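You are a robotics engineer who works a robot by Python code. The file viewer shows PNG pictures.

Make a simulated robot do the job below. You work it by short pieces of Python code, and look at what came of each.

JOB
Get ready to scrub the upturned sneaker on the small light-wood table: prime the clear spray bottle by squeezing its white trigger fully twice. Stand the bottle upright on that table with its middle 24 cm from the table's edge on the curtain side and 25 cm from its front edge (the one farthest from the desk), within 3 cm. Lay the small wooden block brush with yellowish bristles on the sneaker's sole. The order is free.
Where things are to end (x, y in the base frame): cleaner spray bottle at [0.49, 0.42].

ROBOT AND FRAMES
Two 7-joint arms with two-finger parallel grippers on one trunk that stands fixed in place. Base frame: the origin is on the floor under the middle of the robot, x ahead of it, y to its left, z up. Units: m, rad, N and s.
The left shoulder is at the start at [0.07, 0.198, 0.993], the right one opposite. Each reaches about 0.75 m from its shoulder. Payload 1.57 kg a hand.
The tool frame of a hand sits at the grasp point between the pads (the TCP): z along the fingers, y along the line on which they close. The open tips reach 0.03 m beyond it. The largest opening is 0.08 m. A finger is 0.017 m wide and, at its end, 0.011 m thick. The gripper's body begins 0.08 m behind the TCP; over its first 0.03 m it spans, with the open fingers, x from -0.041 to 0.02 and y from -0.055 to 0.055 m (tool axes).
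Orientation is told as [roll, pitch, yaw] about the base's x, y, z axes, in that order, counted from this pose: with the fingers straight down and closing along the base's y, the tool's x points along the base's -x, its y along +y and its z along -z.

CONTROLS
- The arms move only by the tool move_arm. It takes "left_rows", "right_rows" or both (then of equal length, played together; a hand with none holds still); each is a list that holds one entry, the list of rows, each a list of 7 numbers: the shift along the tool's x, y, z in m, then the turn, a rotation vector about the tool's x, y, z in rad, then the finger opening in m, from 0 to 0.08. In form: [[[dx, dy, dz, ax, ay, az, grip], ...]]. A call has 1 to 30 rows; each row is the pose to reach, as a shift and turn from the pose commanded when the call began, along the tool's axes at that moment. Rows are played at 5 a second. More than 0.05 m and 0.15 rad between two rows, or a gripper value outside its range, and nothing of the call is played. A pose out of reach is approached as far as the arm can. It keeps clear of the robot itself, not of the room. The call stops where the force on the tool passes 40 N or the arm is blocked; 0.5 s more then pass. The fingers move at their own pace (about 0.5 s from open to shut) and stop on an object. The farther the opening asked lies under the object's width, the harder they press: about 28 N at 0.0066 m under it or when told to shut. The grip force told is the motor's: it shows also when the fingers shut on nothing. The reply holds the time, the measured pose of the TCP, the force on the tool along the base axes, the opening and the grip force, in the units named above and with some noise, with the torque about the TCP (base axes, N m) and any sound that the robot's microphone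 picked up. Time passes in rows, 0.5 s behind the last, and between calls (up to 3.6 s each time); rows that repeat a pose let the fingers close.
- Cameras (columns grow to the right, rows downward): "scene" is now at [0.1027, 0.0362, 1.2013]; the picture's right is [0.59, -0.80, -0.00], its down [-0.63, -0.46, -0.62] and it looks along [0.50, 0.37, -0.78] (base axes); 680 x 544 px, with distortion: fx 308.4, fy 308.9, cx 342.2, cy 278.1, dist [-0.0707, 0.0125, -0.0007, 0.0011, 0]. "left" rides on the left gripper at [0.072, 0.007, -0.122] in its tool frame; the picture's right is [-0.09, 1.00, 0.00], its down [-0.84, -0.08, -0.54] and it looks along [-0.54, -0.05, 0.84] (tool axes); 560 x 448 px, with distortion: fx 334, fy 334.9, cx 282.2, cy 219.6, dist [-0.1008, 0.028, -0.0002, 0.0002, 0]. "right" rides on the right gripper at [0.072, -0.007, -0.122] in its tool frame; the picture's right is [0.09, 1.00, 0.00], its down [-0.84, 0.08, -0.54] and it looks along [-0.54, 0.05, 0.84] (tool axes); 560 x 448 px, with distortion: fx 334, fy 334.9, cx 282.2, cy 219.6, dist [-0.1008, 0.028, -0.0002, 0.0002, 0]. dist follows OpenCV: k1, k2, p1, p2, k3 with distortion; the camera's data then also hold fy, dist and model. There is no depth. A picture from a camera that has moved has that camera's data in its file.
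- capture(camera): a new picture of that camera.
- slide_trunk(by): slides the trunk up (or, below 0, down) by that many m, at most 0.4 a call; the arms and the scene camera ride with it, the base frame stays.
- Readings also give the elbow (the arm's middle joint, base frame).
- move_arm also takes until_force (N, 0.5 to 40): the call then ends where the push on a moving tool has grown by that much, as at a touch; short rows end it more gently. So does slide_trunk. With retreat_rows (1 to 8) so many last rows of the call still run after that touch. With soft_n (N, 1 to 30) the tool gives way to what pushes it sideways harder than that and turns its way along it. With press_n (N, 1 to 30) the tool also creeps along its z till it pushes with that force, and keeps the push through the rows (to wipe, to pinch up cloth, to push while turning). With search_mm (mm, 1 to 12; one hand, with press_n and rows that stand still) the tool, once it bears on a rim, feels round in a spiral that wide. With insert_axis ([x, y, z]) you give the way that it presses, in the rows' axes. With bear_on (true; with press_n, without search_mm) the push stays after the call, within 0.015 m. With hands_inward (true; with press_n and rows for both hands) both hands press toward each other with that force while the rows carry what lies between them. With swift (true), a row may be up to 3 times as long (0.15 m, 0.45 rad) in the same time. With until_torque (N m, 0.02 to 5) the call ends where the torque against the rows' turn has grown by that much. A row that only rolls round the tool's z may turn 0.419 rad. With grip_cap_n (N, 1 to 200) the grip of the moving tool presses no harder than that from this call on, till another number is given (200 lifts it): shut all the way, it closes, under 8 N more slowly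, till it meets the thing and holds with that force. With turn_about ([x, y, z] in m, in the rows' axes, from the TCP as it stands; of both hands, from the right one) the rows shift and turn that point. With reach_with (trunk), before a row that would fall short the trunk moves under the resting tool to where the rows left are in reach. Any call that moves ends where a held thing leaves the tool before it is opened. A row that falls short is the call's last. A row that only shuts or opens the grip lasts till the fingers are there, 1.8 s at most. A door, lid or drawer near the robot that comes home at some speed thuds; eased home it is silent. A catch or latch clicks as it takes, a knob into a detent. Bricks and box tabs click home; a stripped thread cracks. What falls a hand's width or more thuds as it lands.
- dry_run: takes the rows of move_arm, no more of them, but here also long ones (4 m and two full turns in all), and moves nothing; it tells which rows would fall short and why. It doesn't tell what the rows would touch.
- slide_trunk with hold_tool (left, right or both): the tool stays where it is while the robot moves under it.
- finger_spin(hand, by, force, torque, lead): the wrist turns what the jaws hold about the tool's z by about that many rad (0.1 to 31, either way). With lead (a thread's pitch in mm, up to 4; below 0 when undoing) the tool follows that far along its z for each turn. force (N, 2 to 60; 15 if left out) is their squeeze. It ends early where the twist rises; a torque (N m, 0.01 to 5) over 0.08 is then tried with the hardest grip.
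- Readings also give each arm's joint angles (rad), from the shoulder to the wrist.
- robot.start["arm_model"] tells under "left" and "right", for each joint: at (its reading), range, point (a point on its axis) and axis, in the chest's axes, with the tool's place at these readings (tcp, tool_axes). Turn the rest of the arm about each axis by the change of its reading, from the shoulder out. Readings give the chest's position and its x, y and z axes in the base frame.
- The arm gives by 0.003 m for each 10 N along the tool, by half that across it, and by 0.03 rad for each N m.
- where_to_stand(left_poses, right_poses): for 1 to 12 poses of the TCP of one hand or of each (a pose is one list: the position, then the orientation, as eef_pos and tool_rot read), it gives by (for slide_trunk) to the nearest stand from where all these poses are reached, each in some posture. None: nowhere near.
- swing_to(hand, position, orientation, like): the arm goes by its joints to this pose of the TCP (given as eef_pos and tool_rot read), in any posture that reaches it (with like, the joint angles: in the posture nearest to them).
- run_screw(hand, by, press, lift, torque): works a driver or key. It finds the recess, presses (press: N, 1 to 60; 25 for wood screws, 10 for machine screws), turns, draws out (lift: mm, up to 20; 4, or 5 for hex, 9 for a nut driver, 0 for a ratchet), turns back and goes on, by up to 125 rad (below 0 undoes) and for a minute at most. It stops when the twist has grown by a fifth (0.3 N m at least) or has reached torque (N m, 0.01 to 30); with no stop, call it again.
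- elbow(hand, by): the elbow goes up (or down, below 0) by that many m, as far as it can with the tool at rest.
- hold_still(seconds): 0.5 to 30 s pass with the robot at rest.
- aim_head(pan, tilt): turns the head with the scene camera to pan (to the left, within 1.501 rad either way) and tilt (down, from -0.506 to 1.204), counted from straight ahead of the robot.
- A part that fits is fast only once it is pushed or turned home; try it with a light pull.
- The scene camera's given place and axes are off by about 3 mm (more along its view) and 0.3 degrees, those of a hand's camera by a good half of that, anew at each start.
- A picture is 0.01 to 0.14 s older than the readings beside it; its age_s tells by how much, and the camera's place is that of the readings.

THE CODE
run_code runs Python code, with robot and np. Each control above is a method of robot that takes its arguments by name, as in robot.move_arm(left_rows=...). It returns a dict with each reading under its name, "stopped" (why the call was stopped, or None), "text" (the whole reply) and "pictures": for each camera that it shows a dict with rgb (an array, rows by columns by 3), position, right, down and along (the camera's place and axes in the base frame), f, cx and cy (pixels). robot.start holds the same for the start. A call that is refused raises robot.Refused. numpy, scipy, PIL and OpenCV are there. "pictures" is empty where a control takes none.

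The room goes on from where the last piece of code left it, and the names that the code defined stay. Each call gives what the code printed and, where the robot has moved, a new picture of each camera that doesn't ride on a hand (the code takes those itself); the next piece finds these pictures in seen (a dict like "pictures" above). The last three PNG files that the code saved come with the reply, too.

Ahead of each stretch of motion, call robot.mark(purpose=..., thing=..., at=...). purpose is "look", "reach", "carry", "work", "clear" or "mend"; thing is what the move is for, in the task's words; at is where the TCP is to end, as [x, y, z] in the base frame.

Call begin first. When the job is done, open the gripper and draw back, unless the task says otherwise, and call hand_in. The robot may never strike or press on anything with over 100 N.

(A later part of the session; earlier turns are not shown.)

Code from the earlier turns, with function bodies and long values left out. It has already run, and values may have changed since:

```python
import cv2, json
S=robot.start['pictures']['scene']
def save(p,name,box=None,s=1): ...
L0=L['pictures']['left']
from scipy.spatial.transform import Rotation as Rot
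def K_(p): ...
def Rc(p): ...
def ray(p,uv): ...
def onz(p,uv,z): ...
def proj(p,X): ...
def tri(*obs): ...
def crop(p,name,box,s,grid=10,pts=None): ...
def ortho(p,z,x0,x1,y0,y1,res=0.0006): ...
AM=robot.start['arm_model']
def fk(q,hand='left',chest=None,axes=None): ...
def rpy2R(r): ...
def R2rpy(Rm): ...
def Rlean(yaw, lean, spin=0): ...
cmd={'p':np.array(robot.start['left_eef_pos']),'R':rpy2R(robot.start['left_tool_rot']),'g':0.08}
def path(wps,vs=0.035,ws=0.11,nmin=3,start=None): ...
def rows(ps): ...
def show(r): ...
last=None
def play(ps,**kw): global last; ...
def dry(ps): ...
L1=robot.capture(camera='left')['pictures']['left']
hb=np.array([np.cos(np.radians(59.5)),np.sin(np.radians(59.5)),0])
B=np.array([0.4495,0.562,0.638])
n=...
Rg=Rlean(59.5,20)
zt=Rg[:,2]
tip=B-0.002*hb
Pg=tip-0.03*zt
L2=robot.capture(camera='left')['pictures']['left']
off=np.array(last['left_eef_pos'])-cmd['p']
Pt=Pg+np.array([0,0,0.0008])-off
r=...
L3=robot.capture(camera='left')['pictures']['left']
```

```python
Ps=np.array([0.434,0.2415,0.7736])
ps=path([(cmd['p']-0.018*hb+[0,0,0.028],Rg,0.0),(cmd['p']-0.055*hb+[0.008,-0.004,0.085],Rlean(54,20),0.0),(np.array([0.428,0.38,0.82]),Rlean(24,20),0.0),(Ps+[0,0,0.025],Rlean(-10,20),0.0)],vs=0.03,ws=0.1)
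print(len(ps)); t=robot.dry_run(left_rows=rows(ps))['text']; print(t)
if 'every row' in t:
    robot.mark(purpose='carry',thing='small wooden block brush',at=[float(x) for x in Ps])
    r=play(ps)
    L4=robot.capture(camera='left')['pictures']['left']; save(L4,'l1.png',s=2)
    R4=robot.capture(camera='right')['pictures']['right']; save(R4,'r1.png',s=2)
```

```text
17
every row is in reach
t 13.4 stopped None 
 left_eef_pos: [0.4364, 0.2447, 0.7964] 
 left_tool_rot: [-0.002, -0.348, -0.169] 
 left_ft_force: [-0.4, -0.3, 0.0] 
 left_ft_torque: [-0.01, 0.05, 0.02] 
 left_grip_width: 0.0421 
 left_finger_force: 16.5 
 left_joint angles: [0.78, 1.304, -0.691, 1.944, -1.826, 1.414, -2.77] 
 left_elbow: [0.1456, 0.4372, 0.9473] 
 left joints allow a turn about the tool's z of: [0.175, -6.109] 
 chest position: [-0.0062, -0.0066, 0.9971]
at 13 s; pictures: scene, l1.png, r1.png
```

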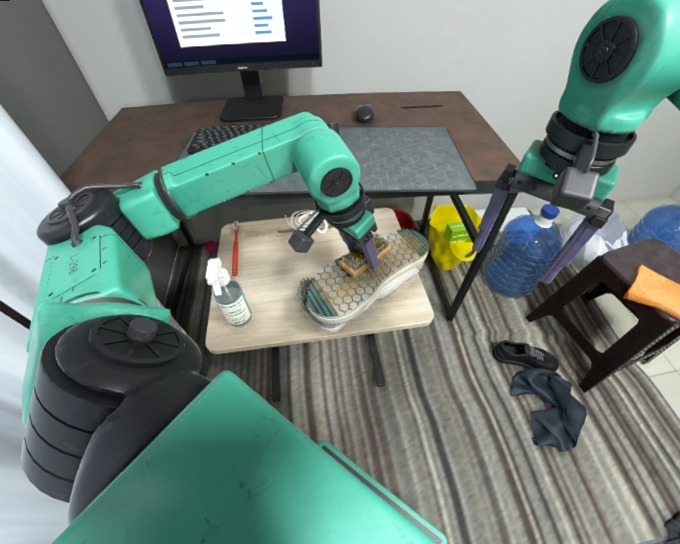

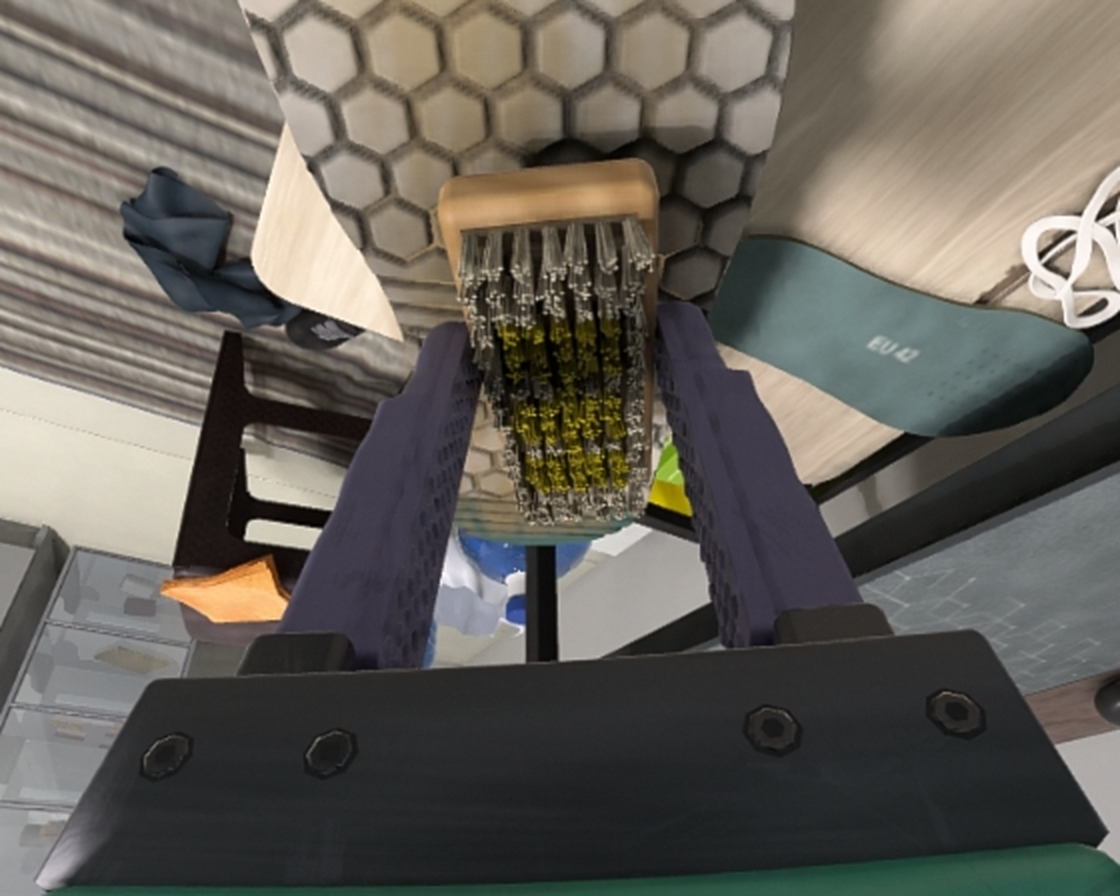

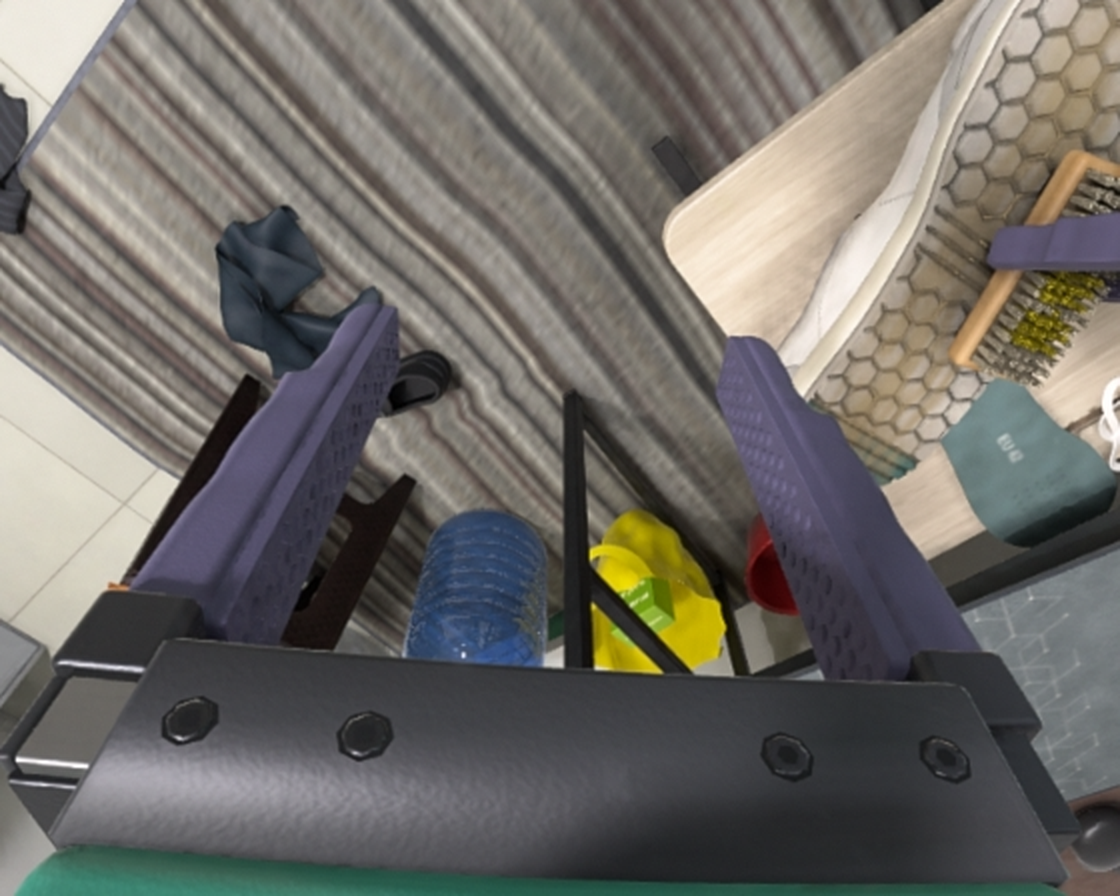

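```python
off=np.array(last['left_eef_pos'])-cmd['p']; print(off)
p0=cmd['p'].copy()
ps=[(p0+np.array([0,-0.004*min(1,(i+1)/4),-d]),cmd['R'],0.0) for i,d in enumerate([0.004,0.009,0.014,0.018,0.020,0.022,0.024,0.026,0.028,0.030])]
r=play(ps,until_force=2.5); print(r['text'][:300])
L5=robot.capture(camera='left')['pictures']['left']; save(L5,'l1.png',s=2)
R5=robot.capture(camera='right')['pictures']['right']; save(R5,'r1.png',(380,0,560,260),s=4)
```

```text
[ 0.0024  0.0032 -0.0022]
t 15.4 stopped stopped in row 7 (left hand): the force on the tool changed by as much as was asked; the commanded pose now lies on the row's line, as far along as the tool got 
 left_eef_pos: [0.4364, 0.2414, 0.7759] 
 left_tool_rot: [-0.002, -0.348, -0.169] 
 left_ft_force: [0.2, -0.3, 0.0] 
 left_ft_torque: [-0.01, 0.05, -0.02] 
 left_grip_width: 0.0421 
 left_finger_force: 16.7 
 left_joint angles: [0.747, 1.292, -0.717, 1.944, -1.861, 1.37, -2.754] 
 left_elbow: [0.145, 0.435, 0.9442] 
 left joints allow a turn about the tool's z of: [0.175, -6.109] 
 chest position: [-0.0062, -0.0066, 0.997]
clock: 15.4
left_eef_pos: [0.4364, 0.2414, 0.7759]
left_tool_rot: [-0.002, -0.348, -0.169]
left_ft_force: [0.2, -0.3, 0.0]
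left_ft_torque: [-0.01, 0.05, -0.02]
left_grip_width: 0.0421
left_finger_force: 16.7
left_joint angles: [0.747, 1.292, -0.717, 1.944, -1.861, 1.37, -2.754]
left_elbow: [0.145, 0
at 15 s; pictures: scene, l1.png, r1.png
```

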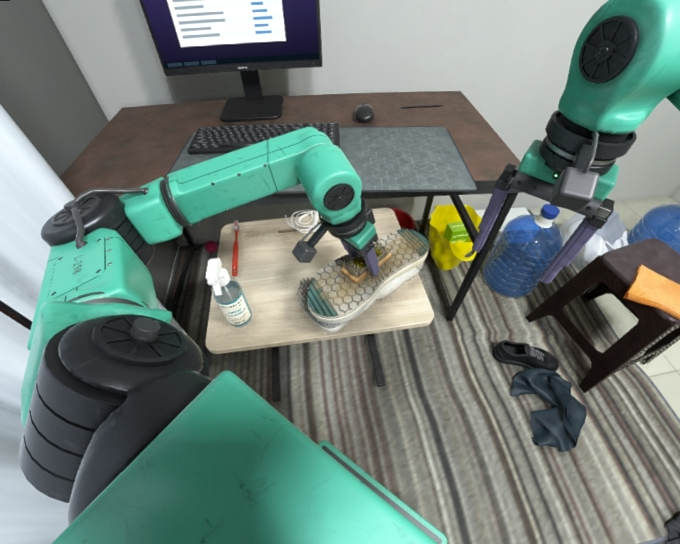

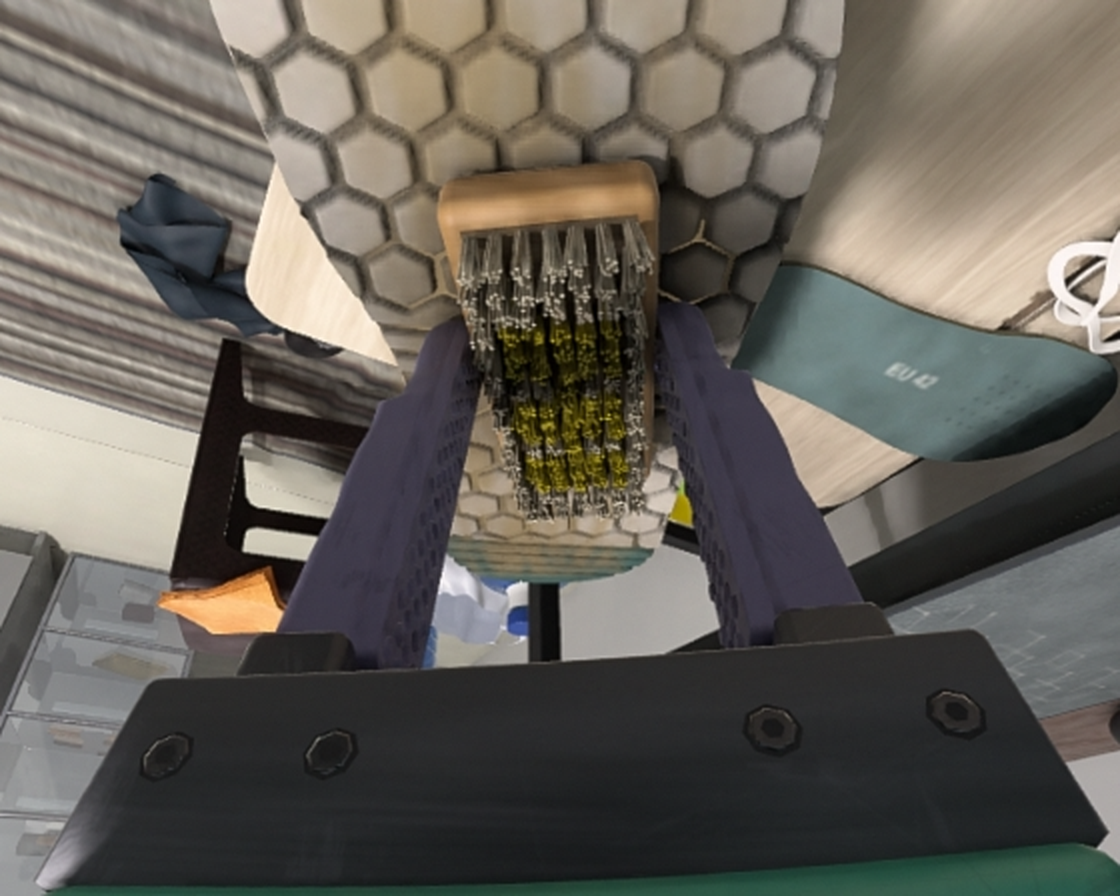

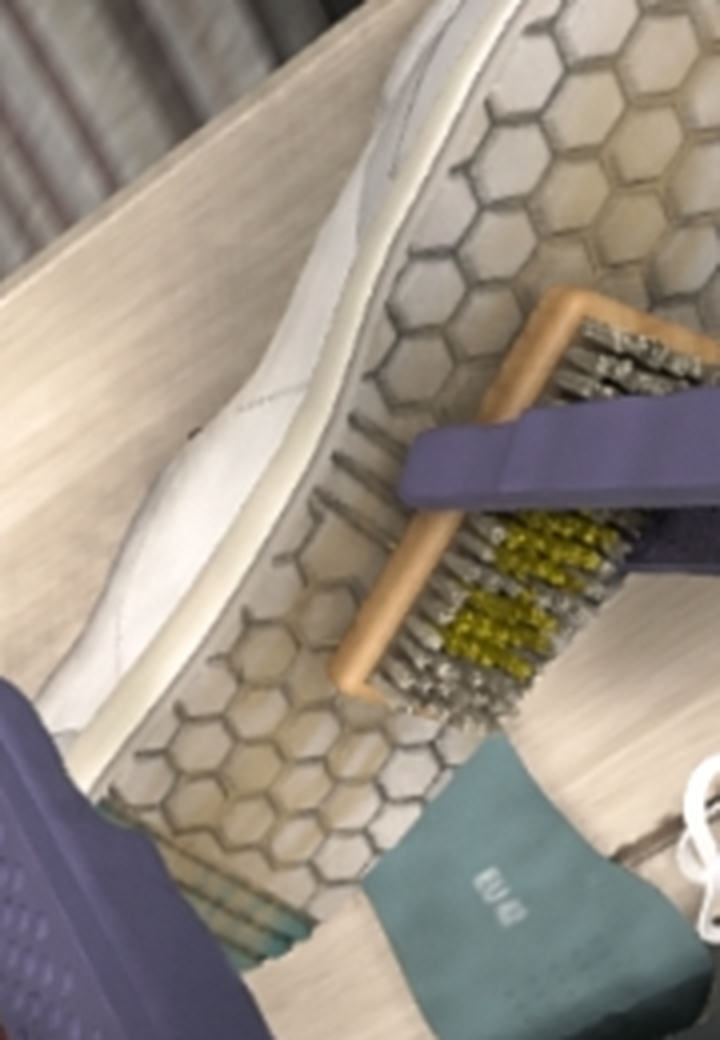

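```python
Ss=[robot.capture(camera='scene')['pictures']['scene'] for _ in range(6)]
Sa=dict(Ss[0]); Sa['rgb']=np.mean([s['rgb'] for s in Ss],0)
print(Sa['position'],Sa['along'])
def enh(p,lo=150):
    q=dict(p); q['rgb']=np.clip((np.asarray(p['rgb'],float)/255)**4*255,0,255); return q
crop(enh(Sa),'a.png',(195,245,265,335),12)
crop(enh(L0),'b.png',(355,25,485,125),9)
for z in (0.815,0.82,0.825,0.83):
    a,b,c,d=[onz(L0,uv,z) for uv in [(434.5,52),(417,70),(465,90),(449.5,107.5)]]
    v=(c+d-a-b)/2; print(z,(a+b)/2,(c+d)/2,np.degrees(np.arctan2(v[1],v[0])),np.linalg.norm(a-b),np.linalg.norm(c-d), np.degrees(np.arctan2(*(a-b)[1::-1]))-90, onz(L0,(414,50),z-0.01))
for z in (0.765,0.77,0.775): print(onz(L0,(406,43.7),z),onz(L0,(396.3,54),z))
def circ(c,r,z,n=24): return [[c[0]+r*np.cos(a),c[1]+r*np.sin(a),z] for a in np.linspace(0,2*np.pi,n,endpoint=False)]
from scipy.optimize import least_squares
def fitc(P):
    P=np.array(P)[:,:2]; return least_squares(lambda x:np.linalg.norm(P-x[:2],axis=1)-x[2],np.r_[P.mean(0),0.03]).x
print('base L0',fitc([onz(L0,uv,0.641) for uv in [(369,74),(365.5,62),(368,51),(375,42),(383,37.5),(392,36)]]))
print('base S',fitc([onz(S,uv,0.641) for uv in [(229,322),(232,325),(238,326.5),(244,325),(249,321),(251.7,315)]]))
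for z in (0.765,0.775,0.785): print('collar',z,fitc([onz(L0,uv,z) for uv in [(413,73),(410.5,82),(412,91),(418,97),(426,101.5),(434,102.8)]]))
```

```text
[0.1035 0.0361 1.2012] [ 0.5013  0.3721 -0.7812]
0.815 [0.2209 0.3945 0.815 ] [0.2484 0.4213 0.815 ] 44.188300400439196 0.01571914948462813 0.015524321654143308 44.965381274318275 [0.2144 0.3891 0.805 ]
0.82 [0.2201 0.3925 0.82  ] [0.2471 0.4187 0.82  ] 44.18830040043918 0.015399134226390632 0.015208272760532871 44.965381274318275 [0.2138 0.3873 0.81  ]
0.825 [0.2193 0.3905 0.825 ] [0.2458 0.4162 0.825 ] 44.18830040043918 0.015079118968153034 0.014892223866922481 44.965381274318474 [0.2132 0.3855 0.815 ]
0.83 [0.2186 0.3885 0.83  ] [0.2445 0.4137 0.83  ] 44.18830040043918 0.014759103709915495 0.014576174973312114 44.96538127431833 [0.2126 0.3837 0.82  ]
[0.214  0.3965 0.765 ] [0.2214 0.389  0.765 ]
[0.2135 0.3948 0.77  ] [0.2207 0.3874 0.77  ]
[0.213  0.3931 0.775 ] [0.2201 0.3859 0.775 ]
base L0 [0.2432 0.4173 0.0257]
base S [0.2491 0.4176 0.0251]
collar 0.765 [0.2425 0.4241 0.0209]
collar 0.775 [0.2405 0.4198 0.0202]
collar 0.785 [0.2386 0.4155 0.0195]
at 15 s; pictures: a.png, b.png
```

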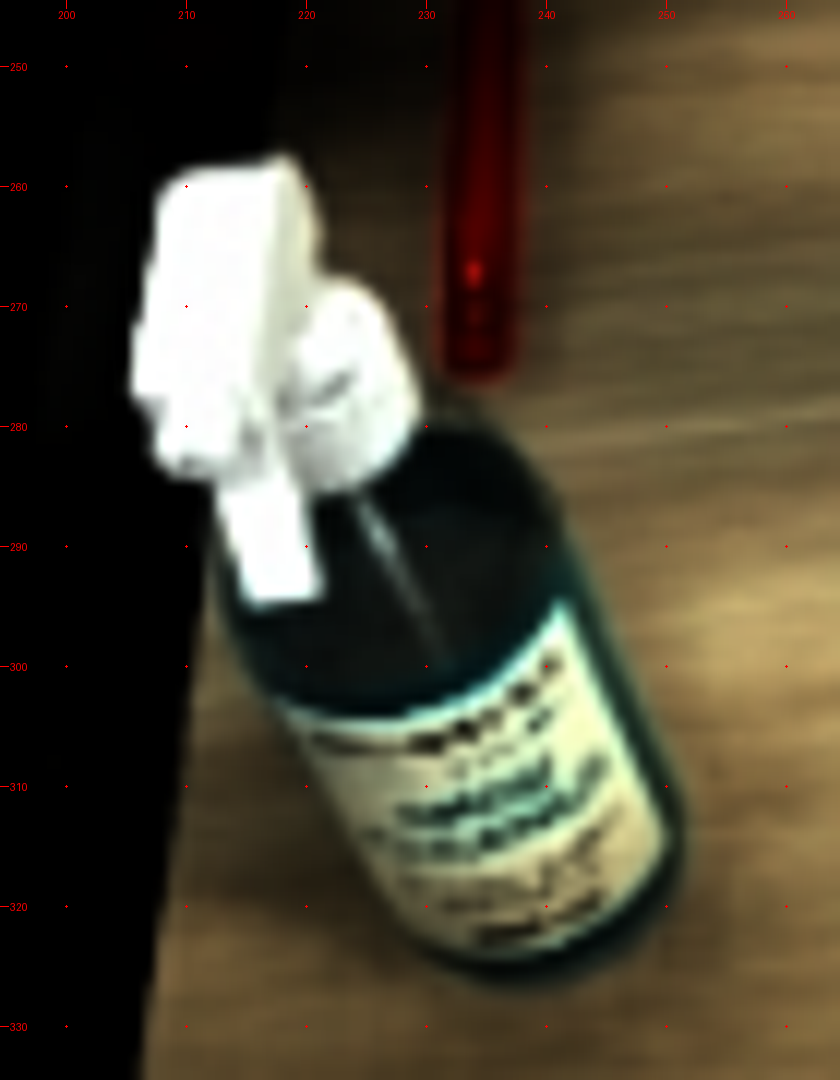

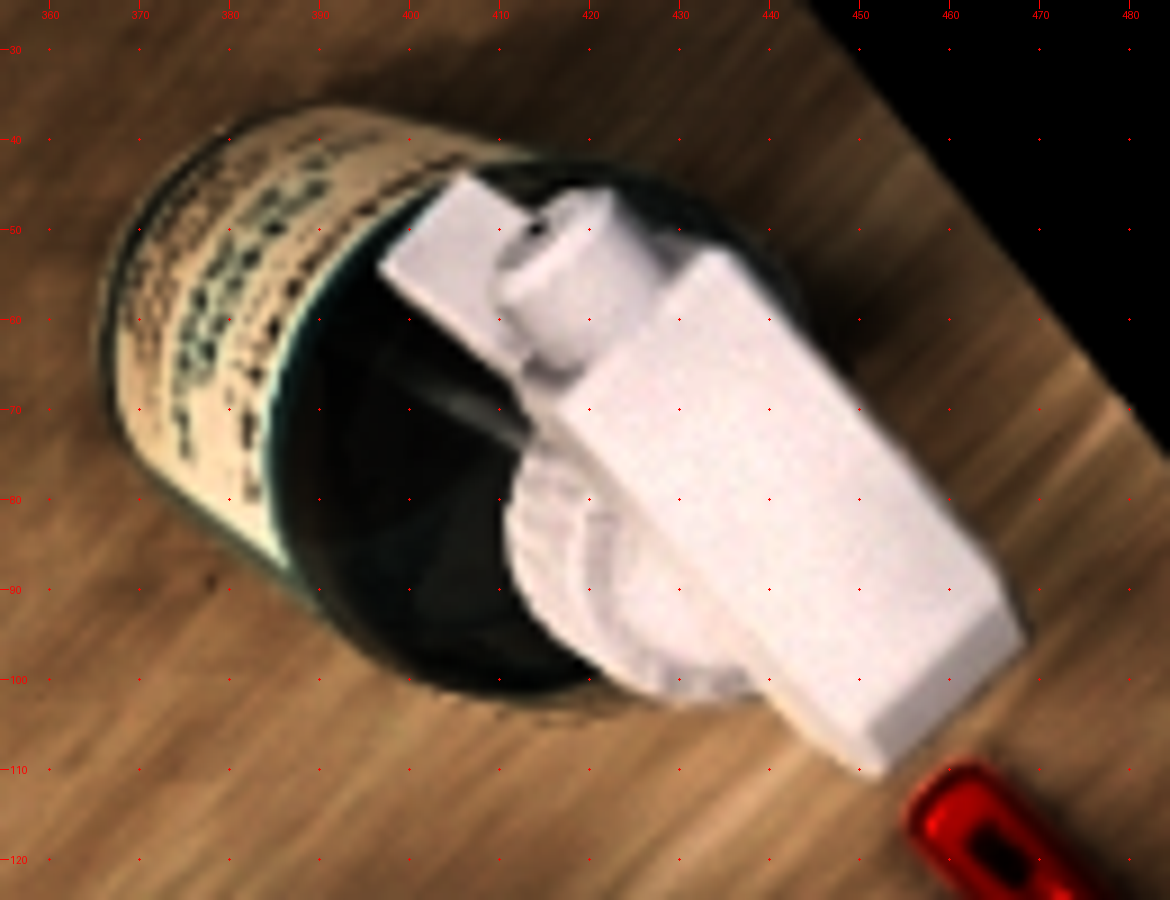

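```python
lo,hi=np.array(AM['left']['range']).T
def ik(p,Rm,q0,dz=0,w=0.002):
    ch=np.array(robot.start['chest position'])+[0,0,dz]
    def f(q):
        a,b,_=fk(q,chest=ch); return np.r_[(a-p)*5,Rot.from_matrix(b.T@Rm).as_rotvec(),w*(q-q0)]
    s=least_squares(f,np.clip(q0,lo+.051,hi-.051),bounds=(lo+.05,hi-.05),max_nfev=60)
    return s.x,np.linalg.norm(s.fun[:6]),fk(s.x,chest=ch)[2][3]
qn=np.array(last['left_joint angles'])
rng=np.random.default_rng(0)
for name,p,yaw in (('pick',[0.232,0.41,0.78],-39),('place',[0.485,0.415,0.78],-39),('place',[0.485,0.415,0.78],-5)):
  for spin in (0,180):
    for lean in (65,80):
        sols=[ik(np.array(p),Rlean(yaw,lean,spin),q0) for q0 in [qn,qn+[0,0,0,0,0,0,3]]+[rng.uniform(lo,hi) for _ in range(2)]]
        print(name,yaw,spin,lean)
        for q,e,el in sols:
            if e<0.01: print('    ',q.round(2),el.round(2))
```

```text
pick -39 0 65
     [ 0.44  2.27 -1.54  1.83 -2.63 -1.18 -2.44] [0.01 0.41 1.12]
     [ 0.95  2.37 -2.06  1.97  0.16  1.06  0.63] [-0.07  0.39  1.08]
     [ 0.65  2.32 -1.95  2.02  0.4   1.1   0.43] [-0.03  0.4   1.11]
     [ 2.92  0.87  1.82  1.76 -2.2  -1.43 -2.73] [0.11 0.41 1.13]
pick -39 0 80
     [ 0.95  2.2  -2.2   1.87  0.4   1.3   0.4 ] [-0.04  0.41  1.06]
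     [ 2.21  0.97  2.09  1.57 -1.81 -1.96 -2.91] [0.17 0.42 1.05]
     [-0.71  0.28  1.09  1.59 -1.01  1.68  1.45] [-0.07  0.29  0.81]
pick -39 180 65
     [ 1.36  2.47 -2.15  1.89 -0.23  1.09 -2.19] [-0.11  0.37  1.02]
     [ 1.5   2.52 -2.15  1.86 -0.37  1.12 -2.07] [-0.12  0.36  0.99]
     [-0.41  0.23  1.35  1.72 -1.48  1.96 -1.47] [-0.02  0.28  0.77]
     [-0.87  0.35  1.14  1.74 -1.1   1.57 -1.59] [-0.1   0.31  0.84]
pick -39 180 80
     [ 1.01  2.22 -2.22  1.86  0.36  1.29 -2.71] [-0.05  0.41  1.05]
     [ 1.71  2.52 -2.33  1.72 -0.27  1.28 -2.19] [-0.12  0.36  0.95]
     [ 1.51  2.42 -2.34  1.77 -0.06  1.25 -2.36] [-0.11  0.38  0.98]
place -39 0 65
     [-0.5   1.9  -0.12  1.34 -2.81 -0.87 -1.89] [0.13 0.44 1.05]
     [-0.12  0.96  0.3   1.22 -1.06  1.15  1.69] [0.08 0.41 0.86]
     [-0.25  1.02  0.49  1.62  1.97 -1.07 -1.05] [0.06 0.42 0.87]
place -39 0 80
     [-0.92  1.84  0.15  1.15 -2.47 -1.11 -2.16] [0.14 0.44 1.01]
     [-0.12  0.89  0.23  1.13 -0.75  1.15  1.41] [0.08 0.4  0.84]
     [ 0.48  1.55 -1.24  1.4   0.51  0.96  0.76] [0.09 0.45 0.97]
     [ 1.16  1.55 -1.93  1.41  0.53  0.96  0.75] [0.09 0.45 0.97]
place -39 180 65
     [-0.1   0.94  0.32  1.21 -1.1   1.17 -1.44] [0.08 0.41 0.85]
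     [ 0.64  1.63 -1.29  1.44  0.13  0.8  -2.04] [0.08 0.45 0.99]
     [ 0.14  0.64  0.62  1.19 -1.61  1.47 -1.38] [0.12 0.36 0.81]
place -39 180 80
     [-0.14  0.92  0.19  1.14 -0.69  1.12 -1.75] [0.08 0.4  0.84]
     [ 0.25  1.55 -1.    1.4   0.5   0.96 -2.37] [0.09 0.45 0.97]
place -5 0 65
     [ 0.43  1.84 -0.93  1.79 -2.2  -0.11 -2.39] [0.07 0.44 1.04]
     [ 0.6   1.83 -1.    1.9  -2.81  0.03 -1.8 ] [0.06 0.45 1.04]
     [ 1.64 -0.21  2.22  2.04  2.81  1.63  0.87] [0.32 0.17 0.99]
     [-0.19  0.37  0.53  2.13  0.84 -1.01 -0.34] [0.05 0.3  0.76]
place -5 0 80
     [ 0.6   1.74 -1.3   1.69 -1.77 -0.53 -2.93] [0.07 0.45 1.01]
     [ 0.7   1.73 -1.38  1.69 -1.79 -0.52 -2.92] [0.06 0.45 1.01]
     [ 0.28  1.81 -0.99  2.1   2.03  0.62 -0.46] [0.07 0.45 1.03]
place -5 180 65
     [ 0.41  1.85 -0.92  1.79 -2.17 -0.12  0.72] [0.07 0.44 1.04]
     [ 0.03  0.17  0.86  1.79 -2.17  1.21 -0.92] [0.1  0.26 0.75]
     [ 2.06  0.12  2.23  1.81 -0.83 -1.35  0.85] [0.29 0.25 1.09]
place -5 180 80
     [ 0.6   1.74 -1.29  1.69 -1.77 -0.54  0.22] [0.07 0.45 1.01]
     [ 1.8   0.1   2.19  1.81 -0.44 -1.7   0.85] [0.31 0.24 1.03]
at 15 s; pictures: none, as the robot has not moved
```

```python
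crop(L1,'a.png',(420,0,560,140),6)
crop(S,'b.png',(0,120,240,544),3,grid=20)
crop(Sa,'c.png',(0,80,240,544),3,grid=20)
def az(p,uv):
    o,d=ray(p,uv); return o[:2],d[:2]/np.linalg.norm(d[:2]),d[2]/np.linalg.norm(d[:2])
for uv in [(40,152),(110,240),(180,328)]: print(az(S,uv))
print(az(Sa,(1,106)))
for uv in [(460,33),(510,76),(559,120)]: print(az(L1,uv))
```

```text
(array([0.1027, 0.0362]), array([0.1038, 0.9946]), np.float64(-0.3515824788959294))
(array([0.1027, 0.0362]), array([0.1076, 0.9942]), np.float64(-0.6535542962502058))
(array([0.1027, 0.0362]), array([0.1059, 0.9944]), np.float64(-1.2053558210122126))
(array([0.1035, 0.0361]), array([0.0989, 0.9951]), np.float64(-0.24177689671244704))
(array([0.3441, 0.4143]), array([-0.3947,  0.9188]), np.float64(-1.615207830322923))
(array([0.3441, 0.4143]), array([-0.3957,  0.9184]), np.float64(-1.1535802709571747))
(array([0.3441, 0.4143]), array([-0.3959,  0.9183]), np.float64(-0.8490293533389194))
at 15 s; pictures: a.png, b.png, c.png
```

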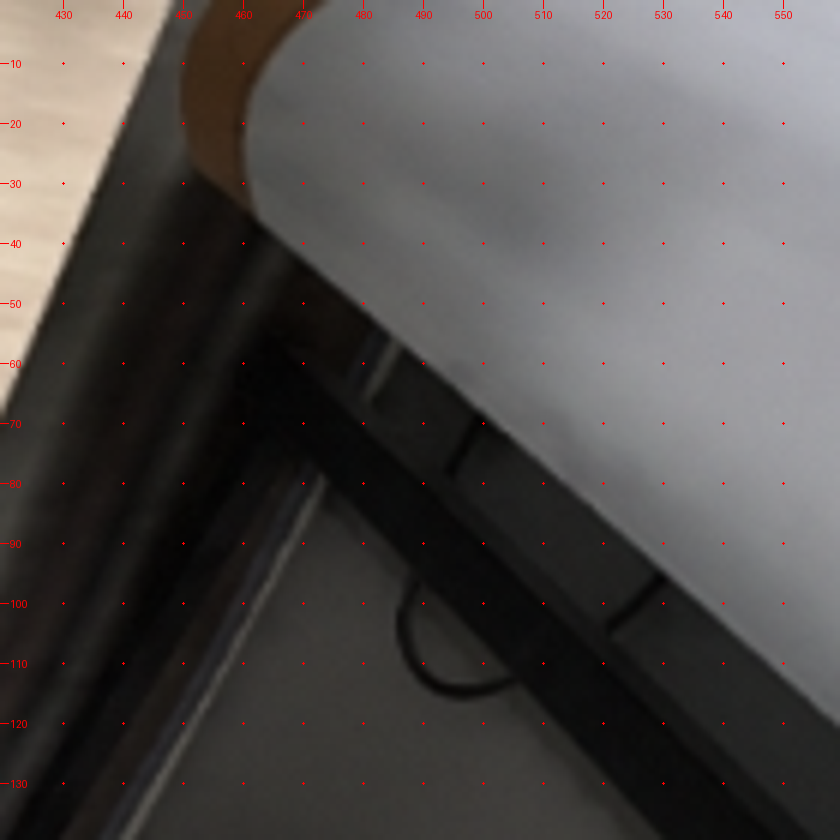

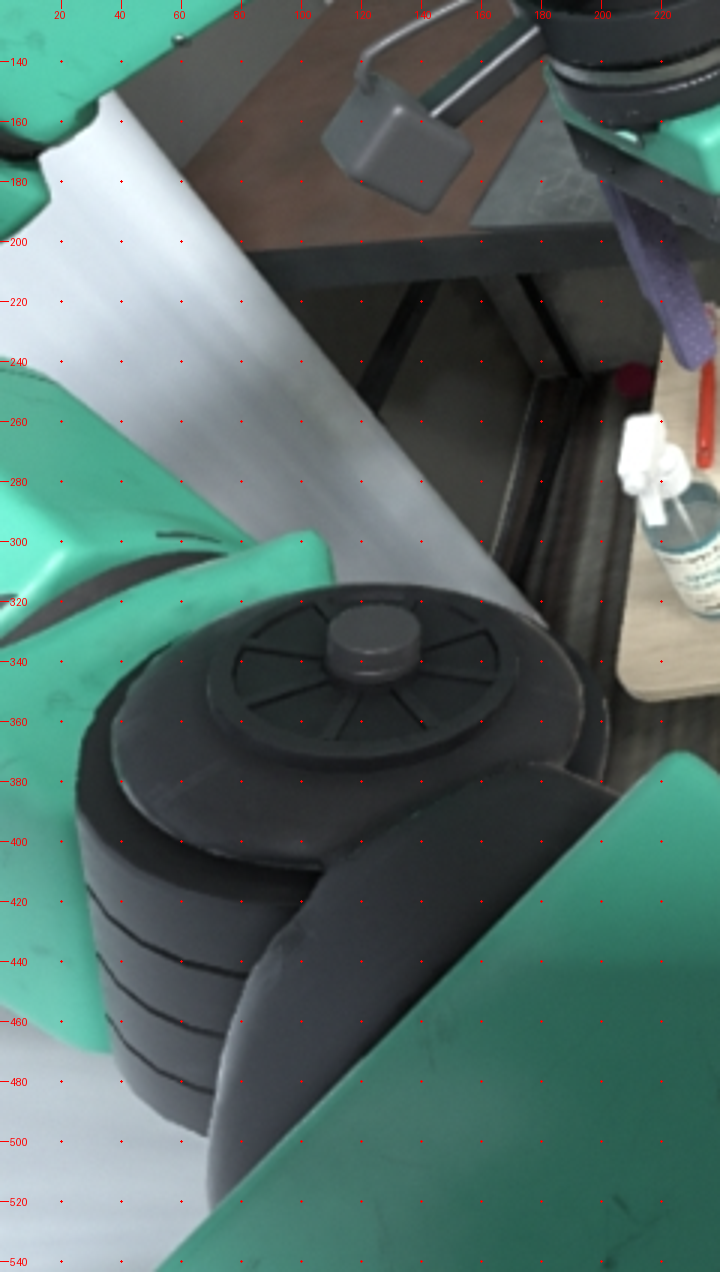

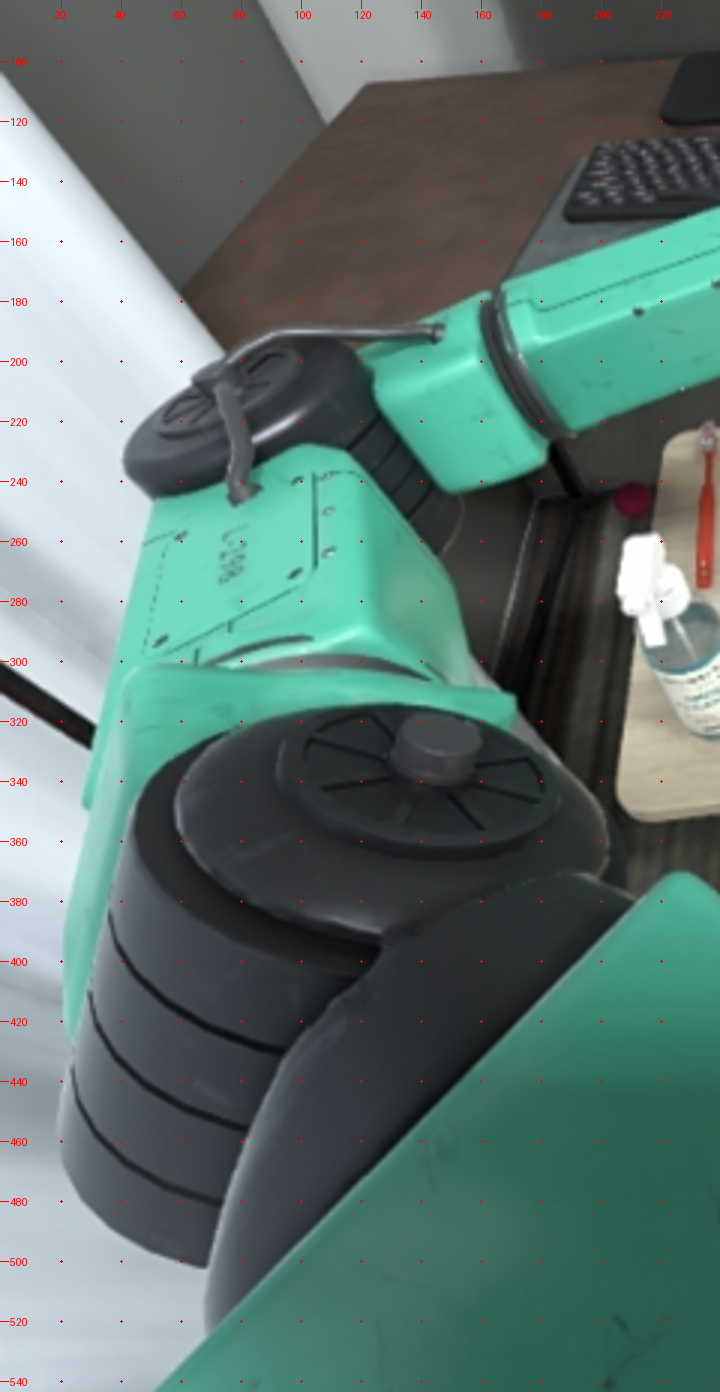

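```python
p0=cmd['p'].copy(); R_=cmd['R'].copy()
ps=path([(p0+[-0.005,0,0.045],R_,0.064),(np.array([0.385,0.29,0.885]),Rlean(10,8),0.058),(np.array([0.30,0.368,0.915]),Rlean(36,-8),0.05)],vs=0.03,ws=0.1)
t=robot.dry_run(left_rows=rows(ps))['text']; print(len(ps),t)
if 'every row' in t:
    robot.mark(purpose='clear',thing='small wooden block brush',at=[float(x) for x in p0])
    r=play([(p0,R_,0.064)])
    robot.mark(purpose='reach',thing='clear spray bottle',at=[0.243,0.416,0.835])
    r=play(ps)
    L6=robot.capture(camera='left')['pictures']['left']; save(L6,'l1.png',s=2)
    ortho(L6,0.22,-0.2,0.5,0.2,1.0,0.001).save('a.png')
```

```text
13 every row is in reach
t 15.9 stopped None 
 left_eef_pos: [0.4361, 0.2409, 0.7758] 
 left_tool_rot: [-0.001, -0.349, -0.169] 
 left_ft_force: [-0.4, -0.5, 0.1] 
 left_mean force: [0.04, -0.12, -0.62] 
 left_ft_torque: [0.01, 0.03, -0.01] 
 left_grip_width: 0.0641 
 left_finger_force: 0.1 
 left_joint angles: [0.747, 1.292, -0.717, 1.946, -1.864, 1.368, -2.752] 
 left_elbow: [0.145, 0.435, 0.9442] 
 left joints allow a turn about the tool's z of: [0.175, -6.109] 
 chest position: [-0.0064, -0.008, 0.9953]
t 18.9 stopped None 
 left_eef_pos: [0.2981, 0.3653, 0.9146] 
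 left_tool_rot: [0.003, 0.134, 0.626] 
 left_ft_force: [-0.2, 0.7, -0.3] 
 left_ft_torque: [-0.03, 0.03, 0.0] 
 left_grip_width: 0.05 
 left_finger_force: 0.1 
 left_joint angles: [0.927, 1.74, -0.625, 1.773, -1.3, 1.957, -2.375] 
 left_elbow: [0.0611, 0.4462, 1.0279] 
 left joints allow a turn about the tool's z of: [0.524, -5.76] 
 chest position: [-0.0068, -0.0076, 0.9953]
at 19 s; pictures: scene, l1.png, a.png
```

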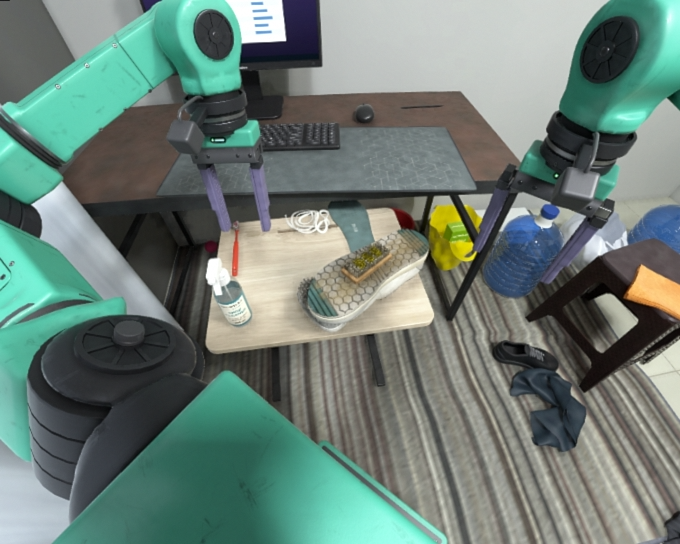

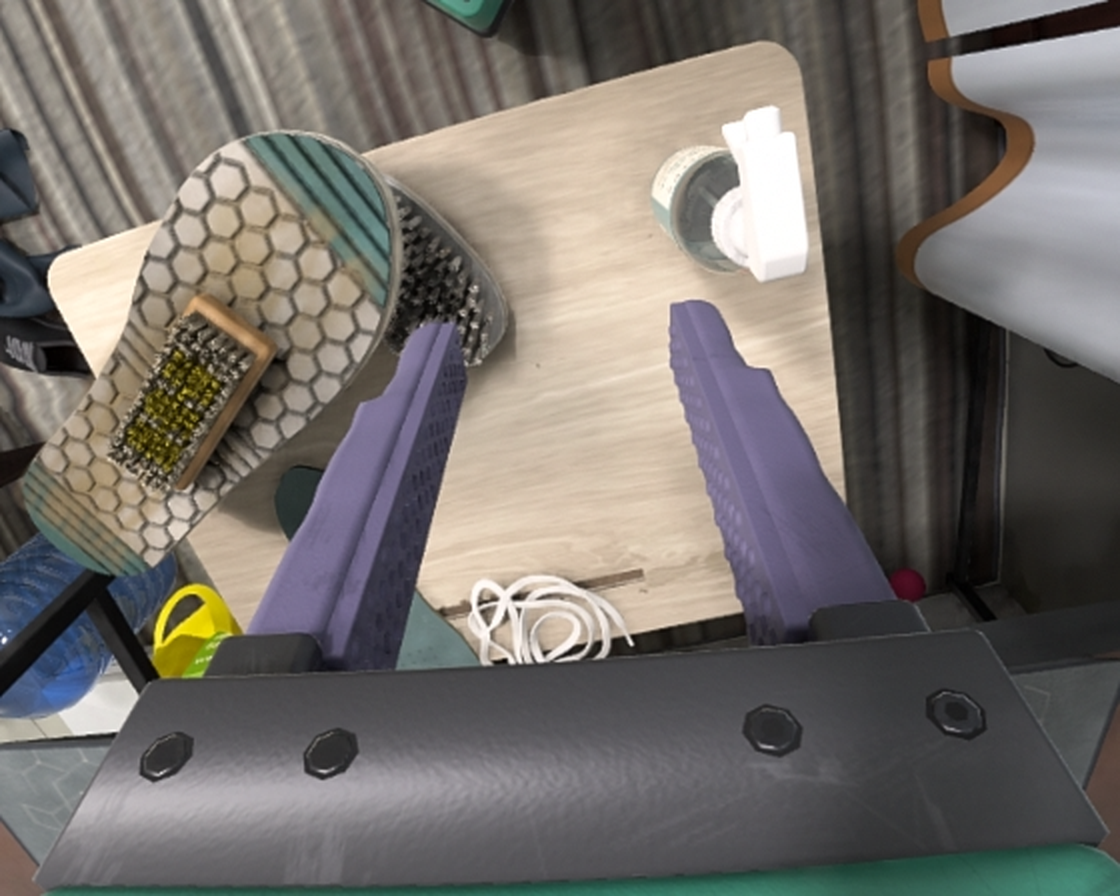

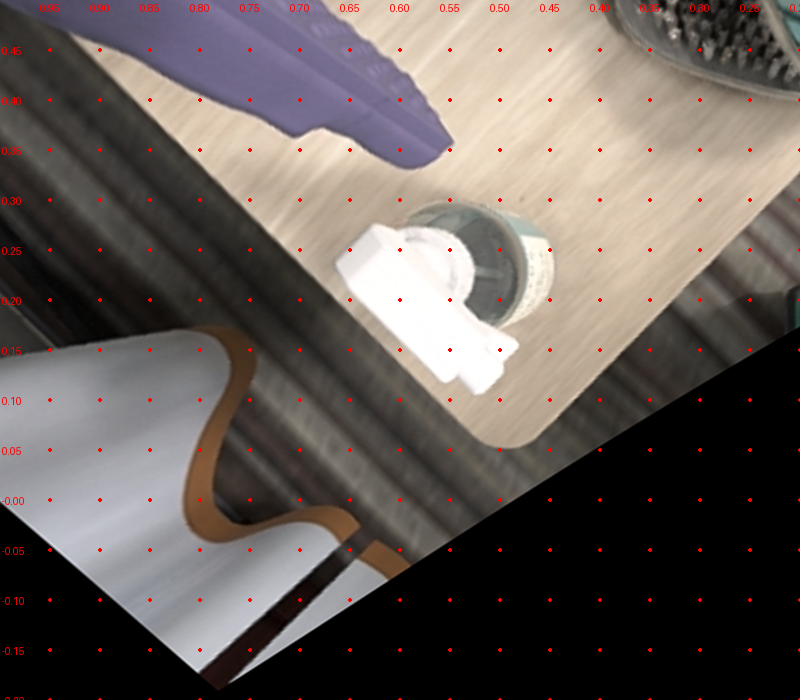

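```python
Ls=[robot.capture(camera='left')['pictures']['left'] for _ in range(5)]
print([np.asarray(l['rgb']).mean() for l in Ls])
L6=dict(Ls[0]); L6['rgb']=np.mean([s['rgb'] for s in Ls],0)
crop(enh(L6),'a.png',(315,40,425,150),9)
```

```text
[np.float64(108.08608365221089), np.float64(114.7348081420068), np.float64(108.62558460884354), np.float64(108.3992758822279), np.float64(108.90026041666667)]
at 19 s; pictures: a.png
```

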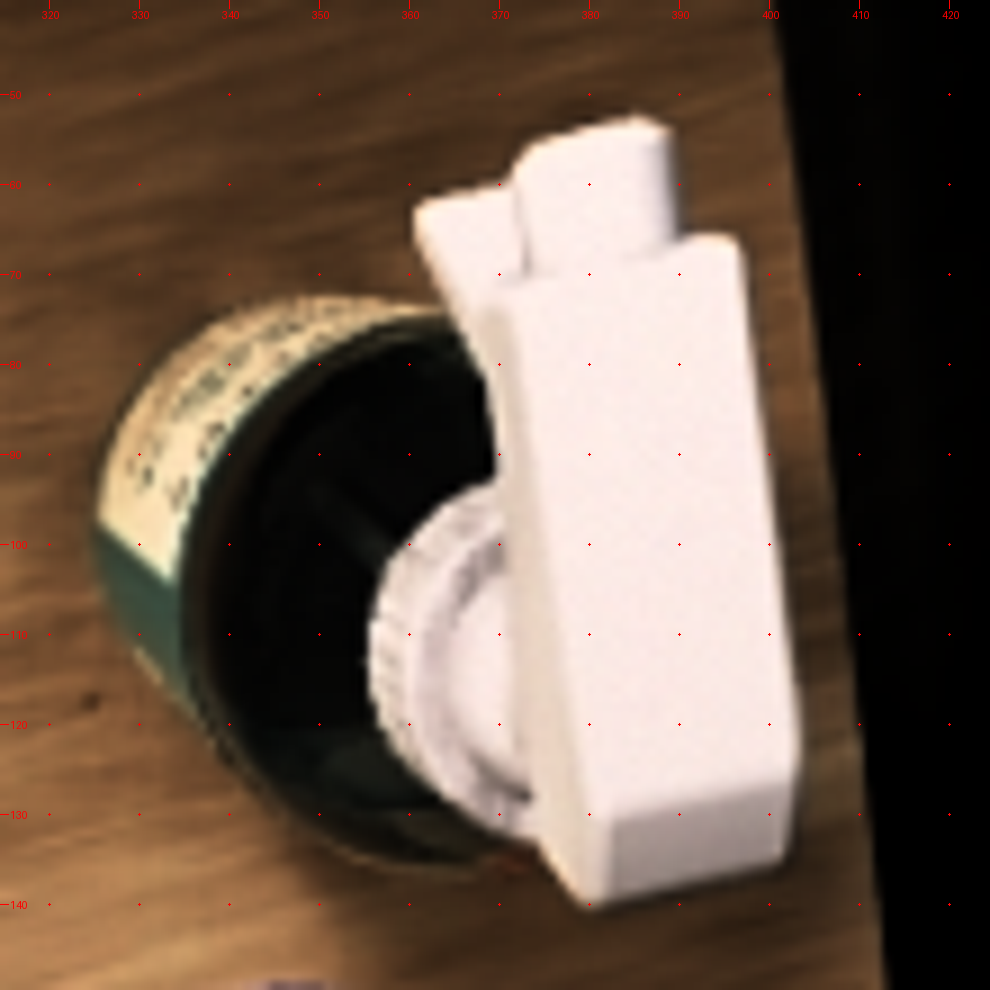

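```python
for nm,a,b in [('frontL',(434.5,51.5),(396,65.5)),('frontR',(417,70),(371,72)),('kinkL',(465.5,90),(403.5,124)),('kinkR',(449.5,106.5),(381,130.5)),('backL',(468.7,95.5),(401.8,134.5)),('backR',(452,111),(380,140.5)),('trigR',(396.3,54),(360.5,62)),('speck',(378,89.2),(324.5,117.5))]:
    print(nm,tri((L0,a),(L6,b)))
for z in (0.765,0.775,0.785): print('collar',z,fitc([onz(L6,uv,z) for uv in [(369,93),(361,97.5),(356.5,105),(355.3,113),(357,121),(363,128),(372,132.7)]]))
for z in (0.70,0.72,0.74): print('body',z,fitc([onz(L6,uv,z) for uv in [(360,74.5),(347,79.5),(337.5,91),(333.7,104),(335,117),(343,130),(355,136.3),(366,137)]]))
```

```text
frontL (array([0.2142, 0.3967, 0.8221]), [0.0004, 0.0004])
frontR (array([0.2255, 0.3858, 0.8218]), [0.0006, 0.0006])
kinkL (array([0.2405, 0.4224, 0.8229]), [0.0001, 0.0001])
kinkR (array([0.2517, 0.4126, 0.8223]), [0.0002, 0.0002])
backL (array([0.2463, 0.4286, 0.8164]), [0.0003, 0.0003])
backR (array([0.2576, 0.419 , 0.814 ]), [0.0002, 0.0002])
trigR (array([0.2195, 0.3837, 0.7809]), [0.0004, 0.0004])
speck (array([0.275 , 0.406 , 0.6462]), [0.0003, 0.0003])
collar 0.765 [0.2423 0.4186 0.0166]
collar 0.775 [0.2426 0.4157 0.016 ]
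collar 0.785 [0.2429 0.4128 0.0154]
body 0.7 [0.242  0.4244 0.0309]
body 0.72 [0.2424 0.4194 0.0291]
body 0.74 [0.2429 0.4144 0.0273]
at 19 s; pictures: none, as the robot has not moved
```

```python
off=np.array(last['left_eef_pos'])-cmd['p']; print(off)
cmd['p']=np.array(last['left_eef_pos']); cmd['R']=rpy2R(last['left_tool_rot'])
h45=np.array([1,1,0])/2**.5
Pb=np.array([0.2432,0.4158,0.832])-0.003*h45; Rb=Rlean(45,0)
ps=path([(Pb+[0.004,-0.004,0.045],Rb,0.046),(Pb,Rb,0.04)],vs=0.02)
t=robot.dry_run(left_rows=rows(ps+[(Pb+[0,0,0.03],Rb,0.04),(np.array([0.49,0.417,0.86]),Rlean(70,0),0.04)]))['text']; print(len(ps),t)
if 'every row' in t:
    robot.mark(purpose='reach',thing='clear spray bottle',at=[float(x) for x in Pb])
    r=play(ps)
    L7=robot.capture(camera='left')['pictures']['left']; save(L7,'l1.png',s=2)
    crop(enh(L7),'a.png',(200,0,370,240),5)
```

```text
[-0.0019 -0.0027 -0.0004]
9 every row is in reach
t 21.2 stopped None 
 left_eef_pos: [0.241, 0.4161, 0.8322] 
 left_tool_rot: [-0.003, 0.002, 0.79] 
 left_ft_force: [-0.1, 0.4, -0.7] 
 left_ft_torque: [0.03, -0.03, 0.02] 
 left_grip_width: 0.0391 
 left_finger_force: 0.2 
 left_joint angles: [1.038, 2.215, -1.145, 2.028, -1.288, 1.435, -2.494] 
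 left_elbow: [-0.0348, 0.4133, 1.068] 
 left joints allow a turn about the tool's z of: [0.524, -5.76] 
 chest position: [-0.007, -0.0066, 0.9966]
at 21 s; pictures: scene, l1.png, a.png
```

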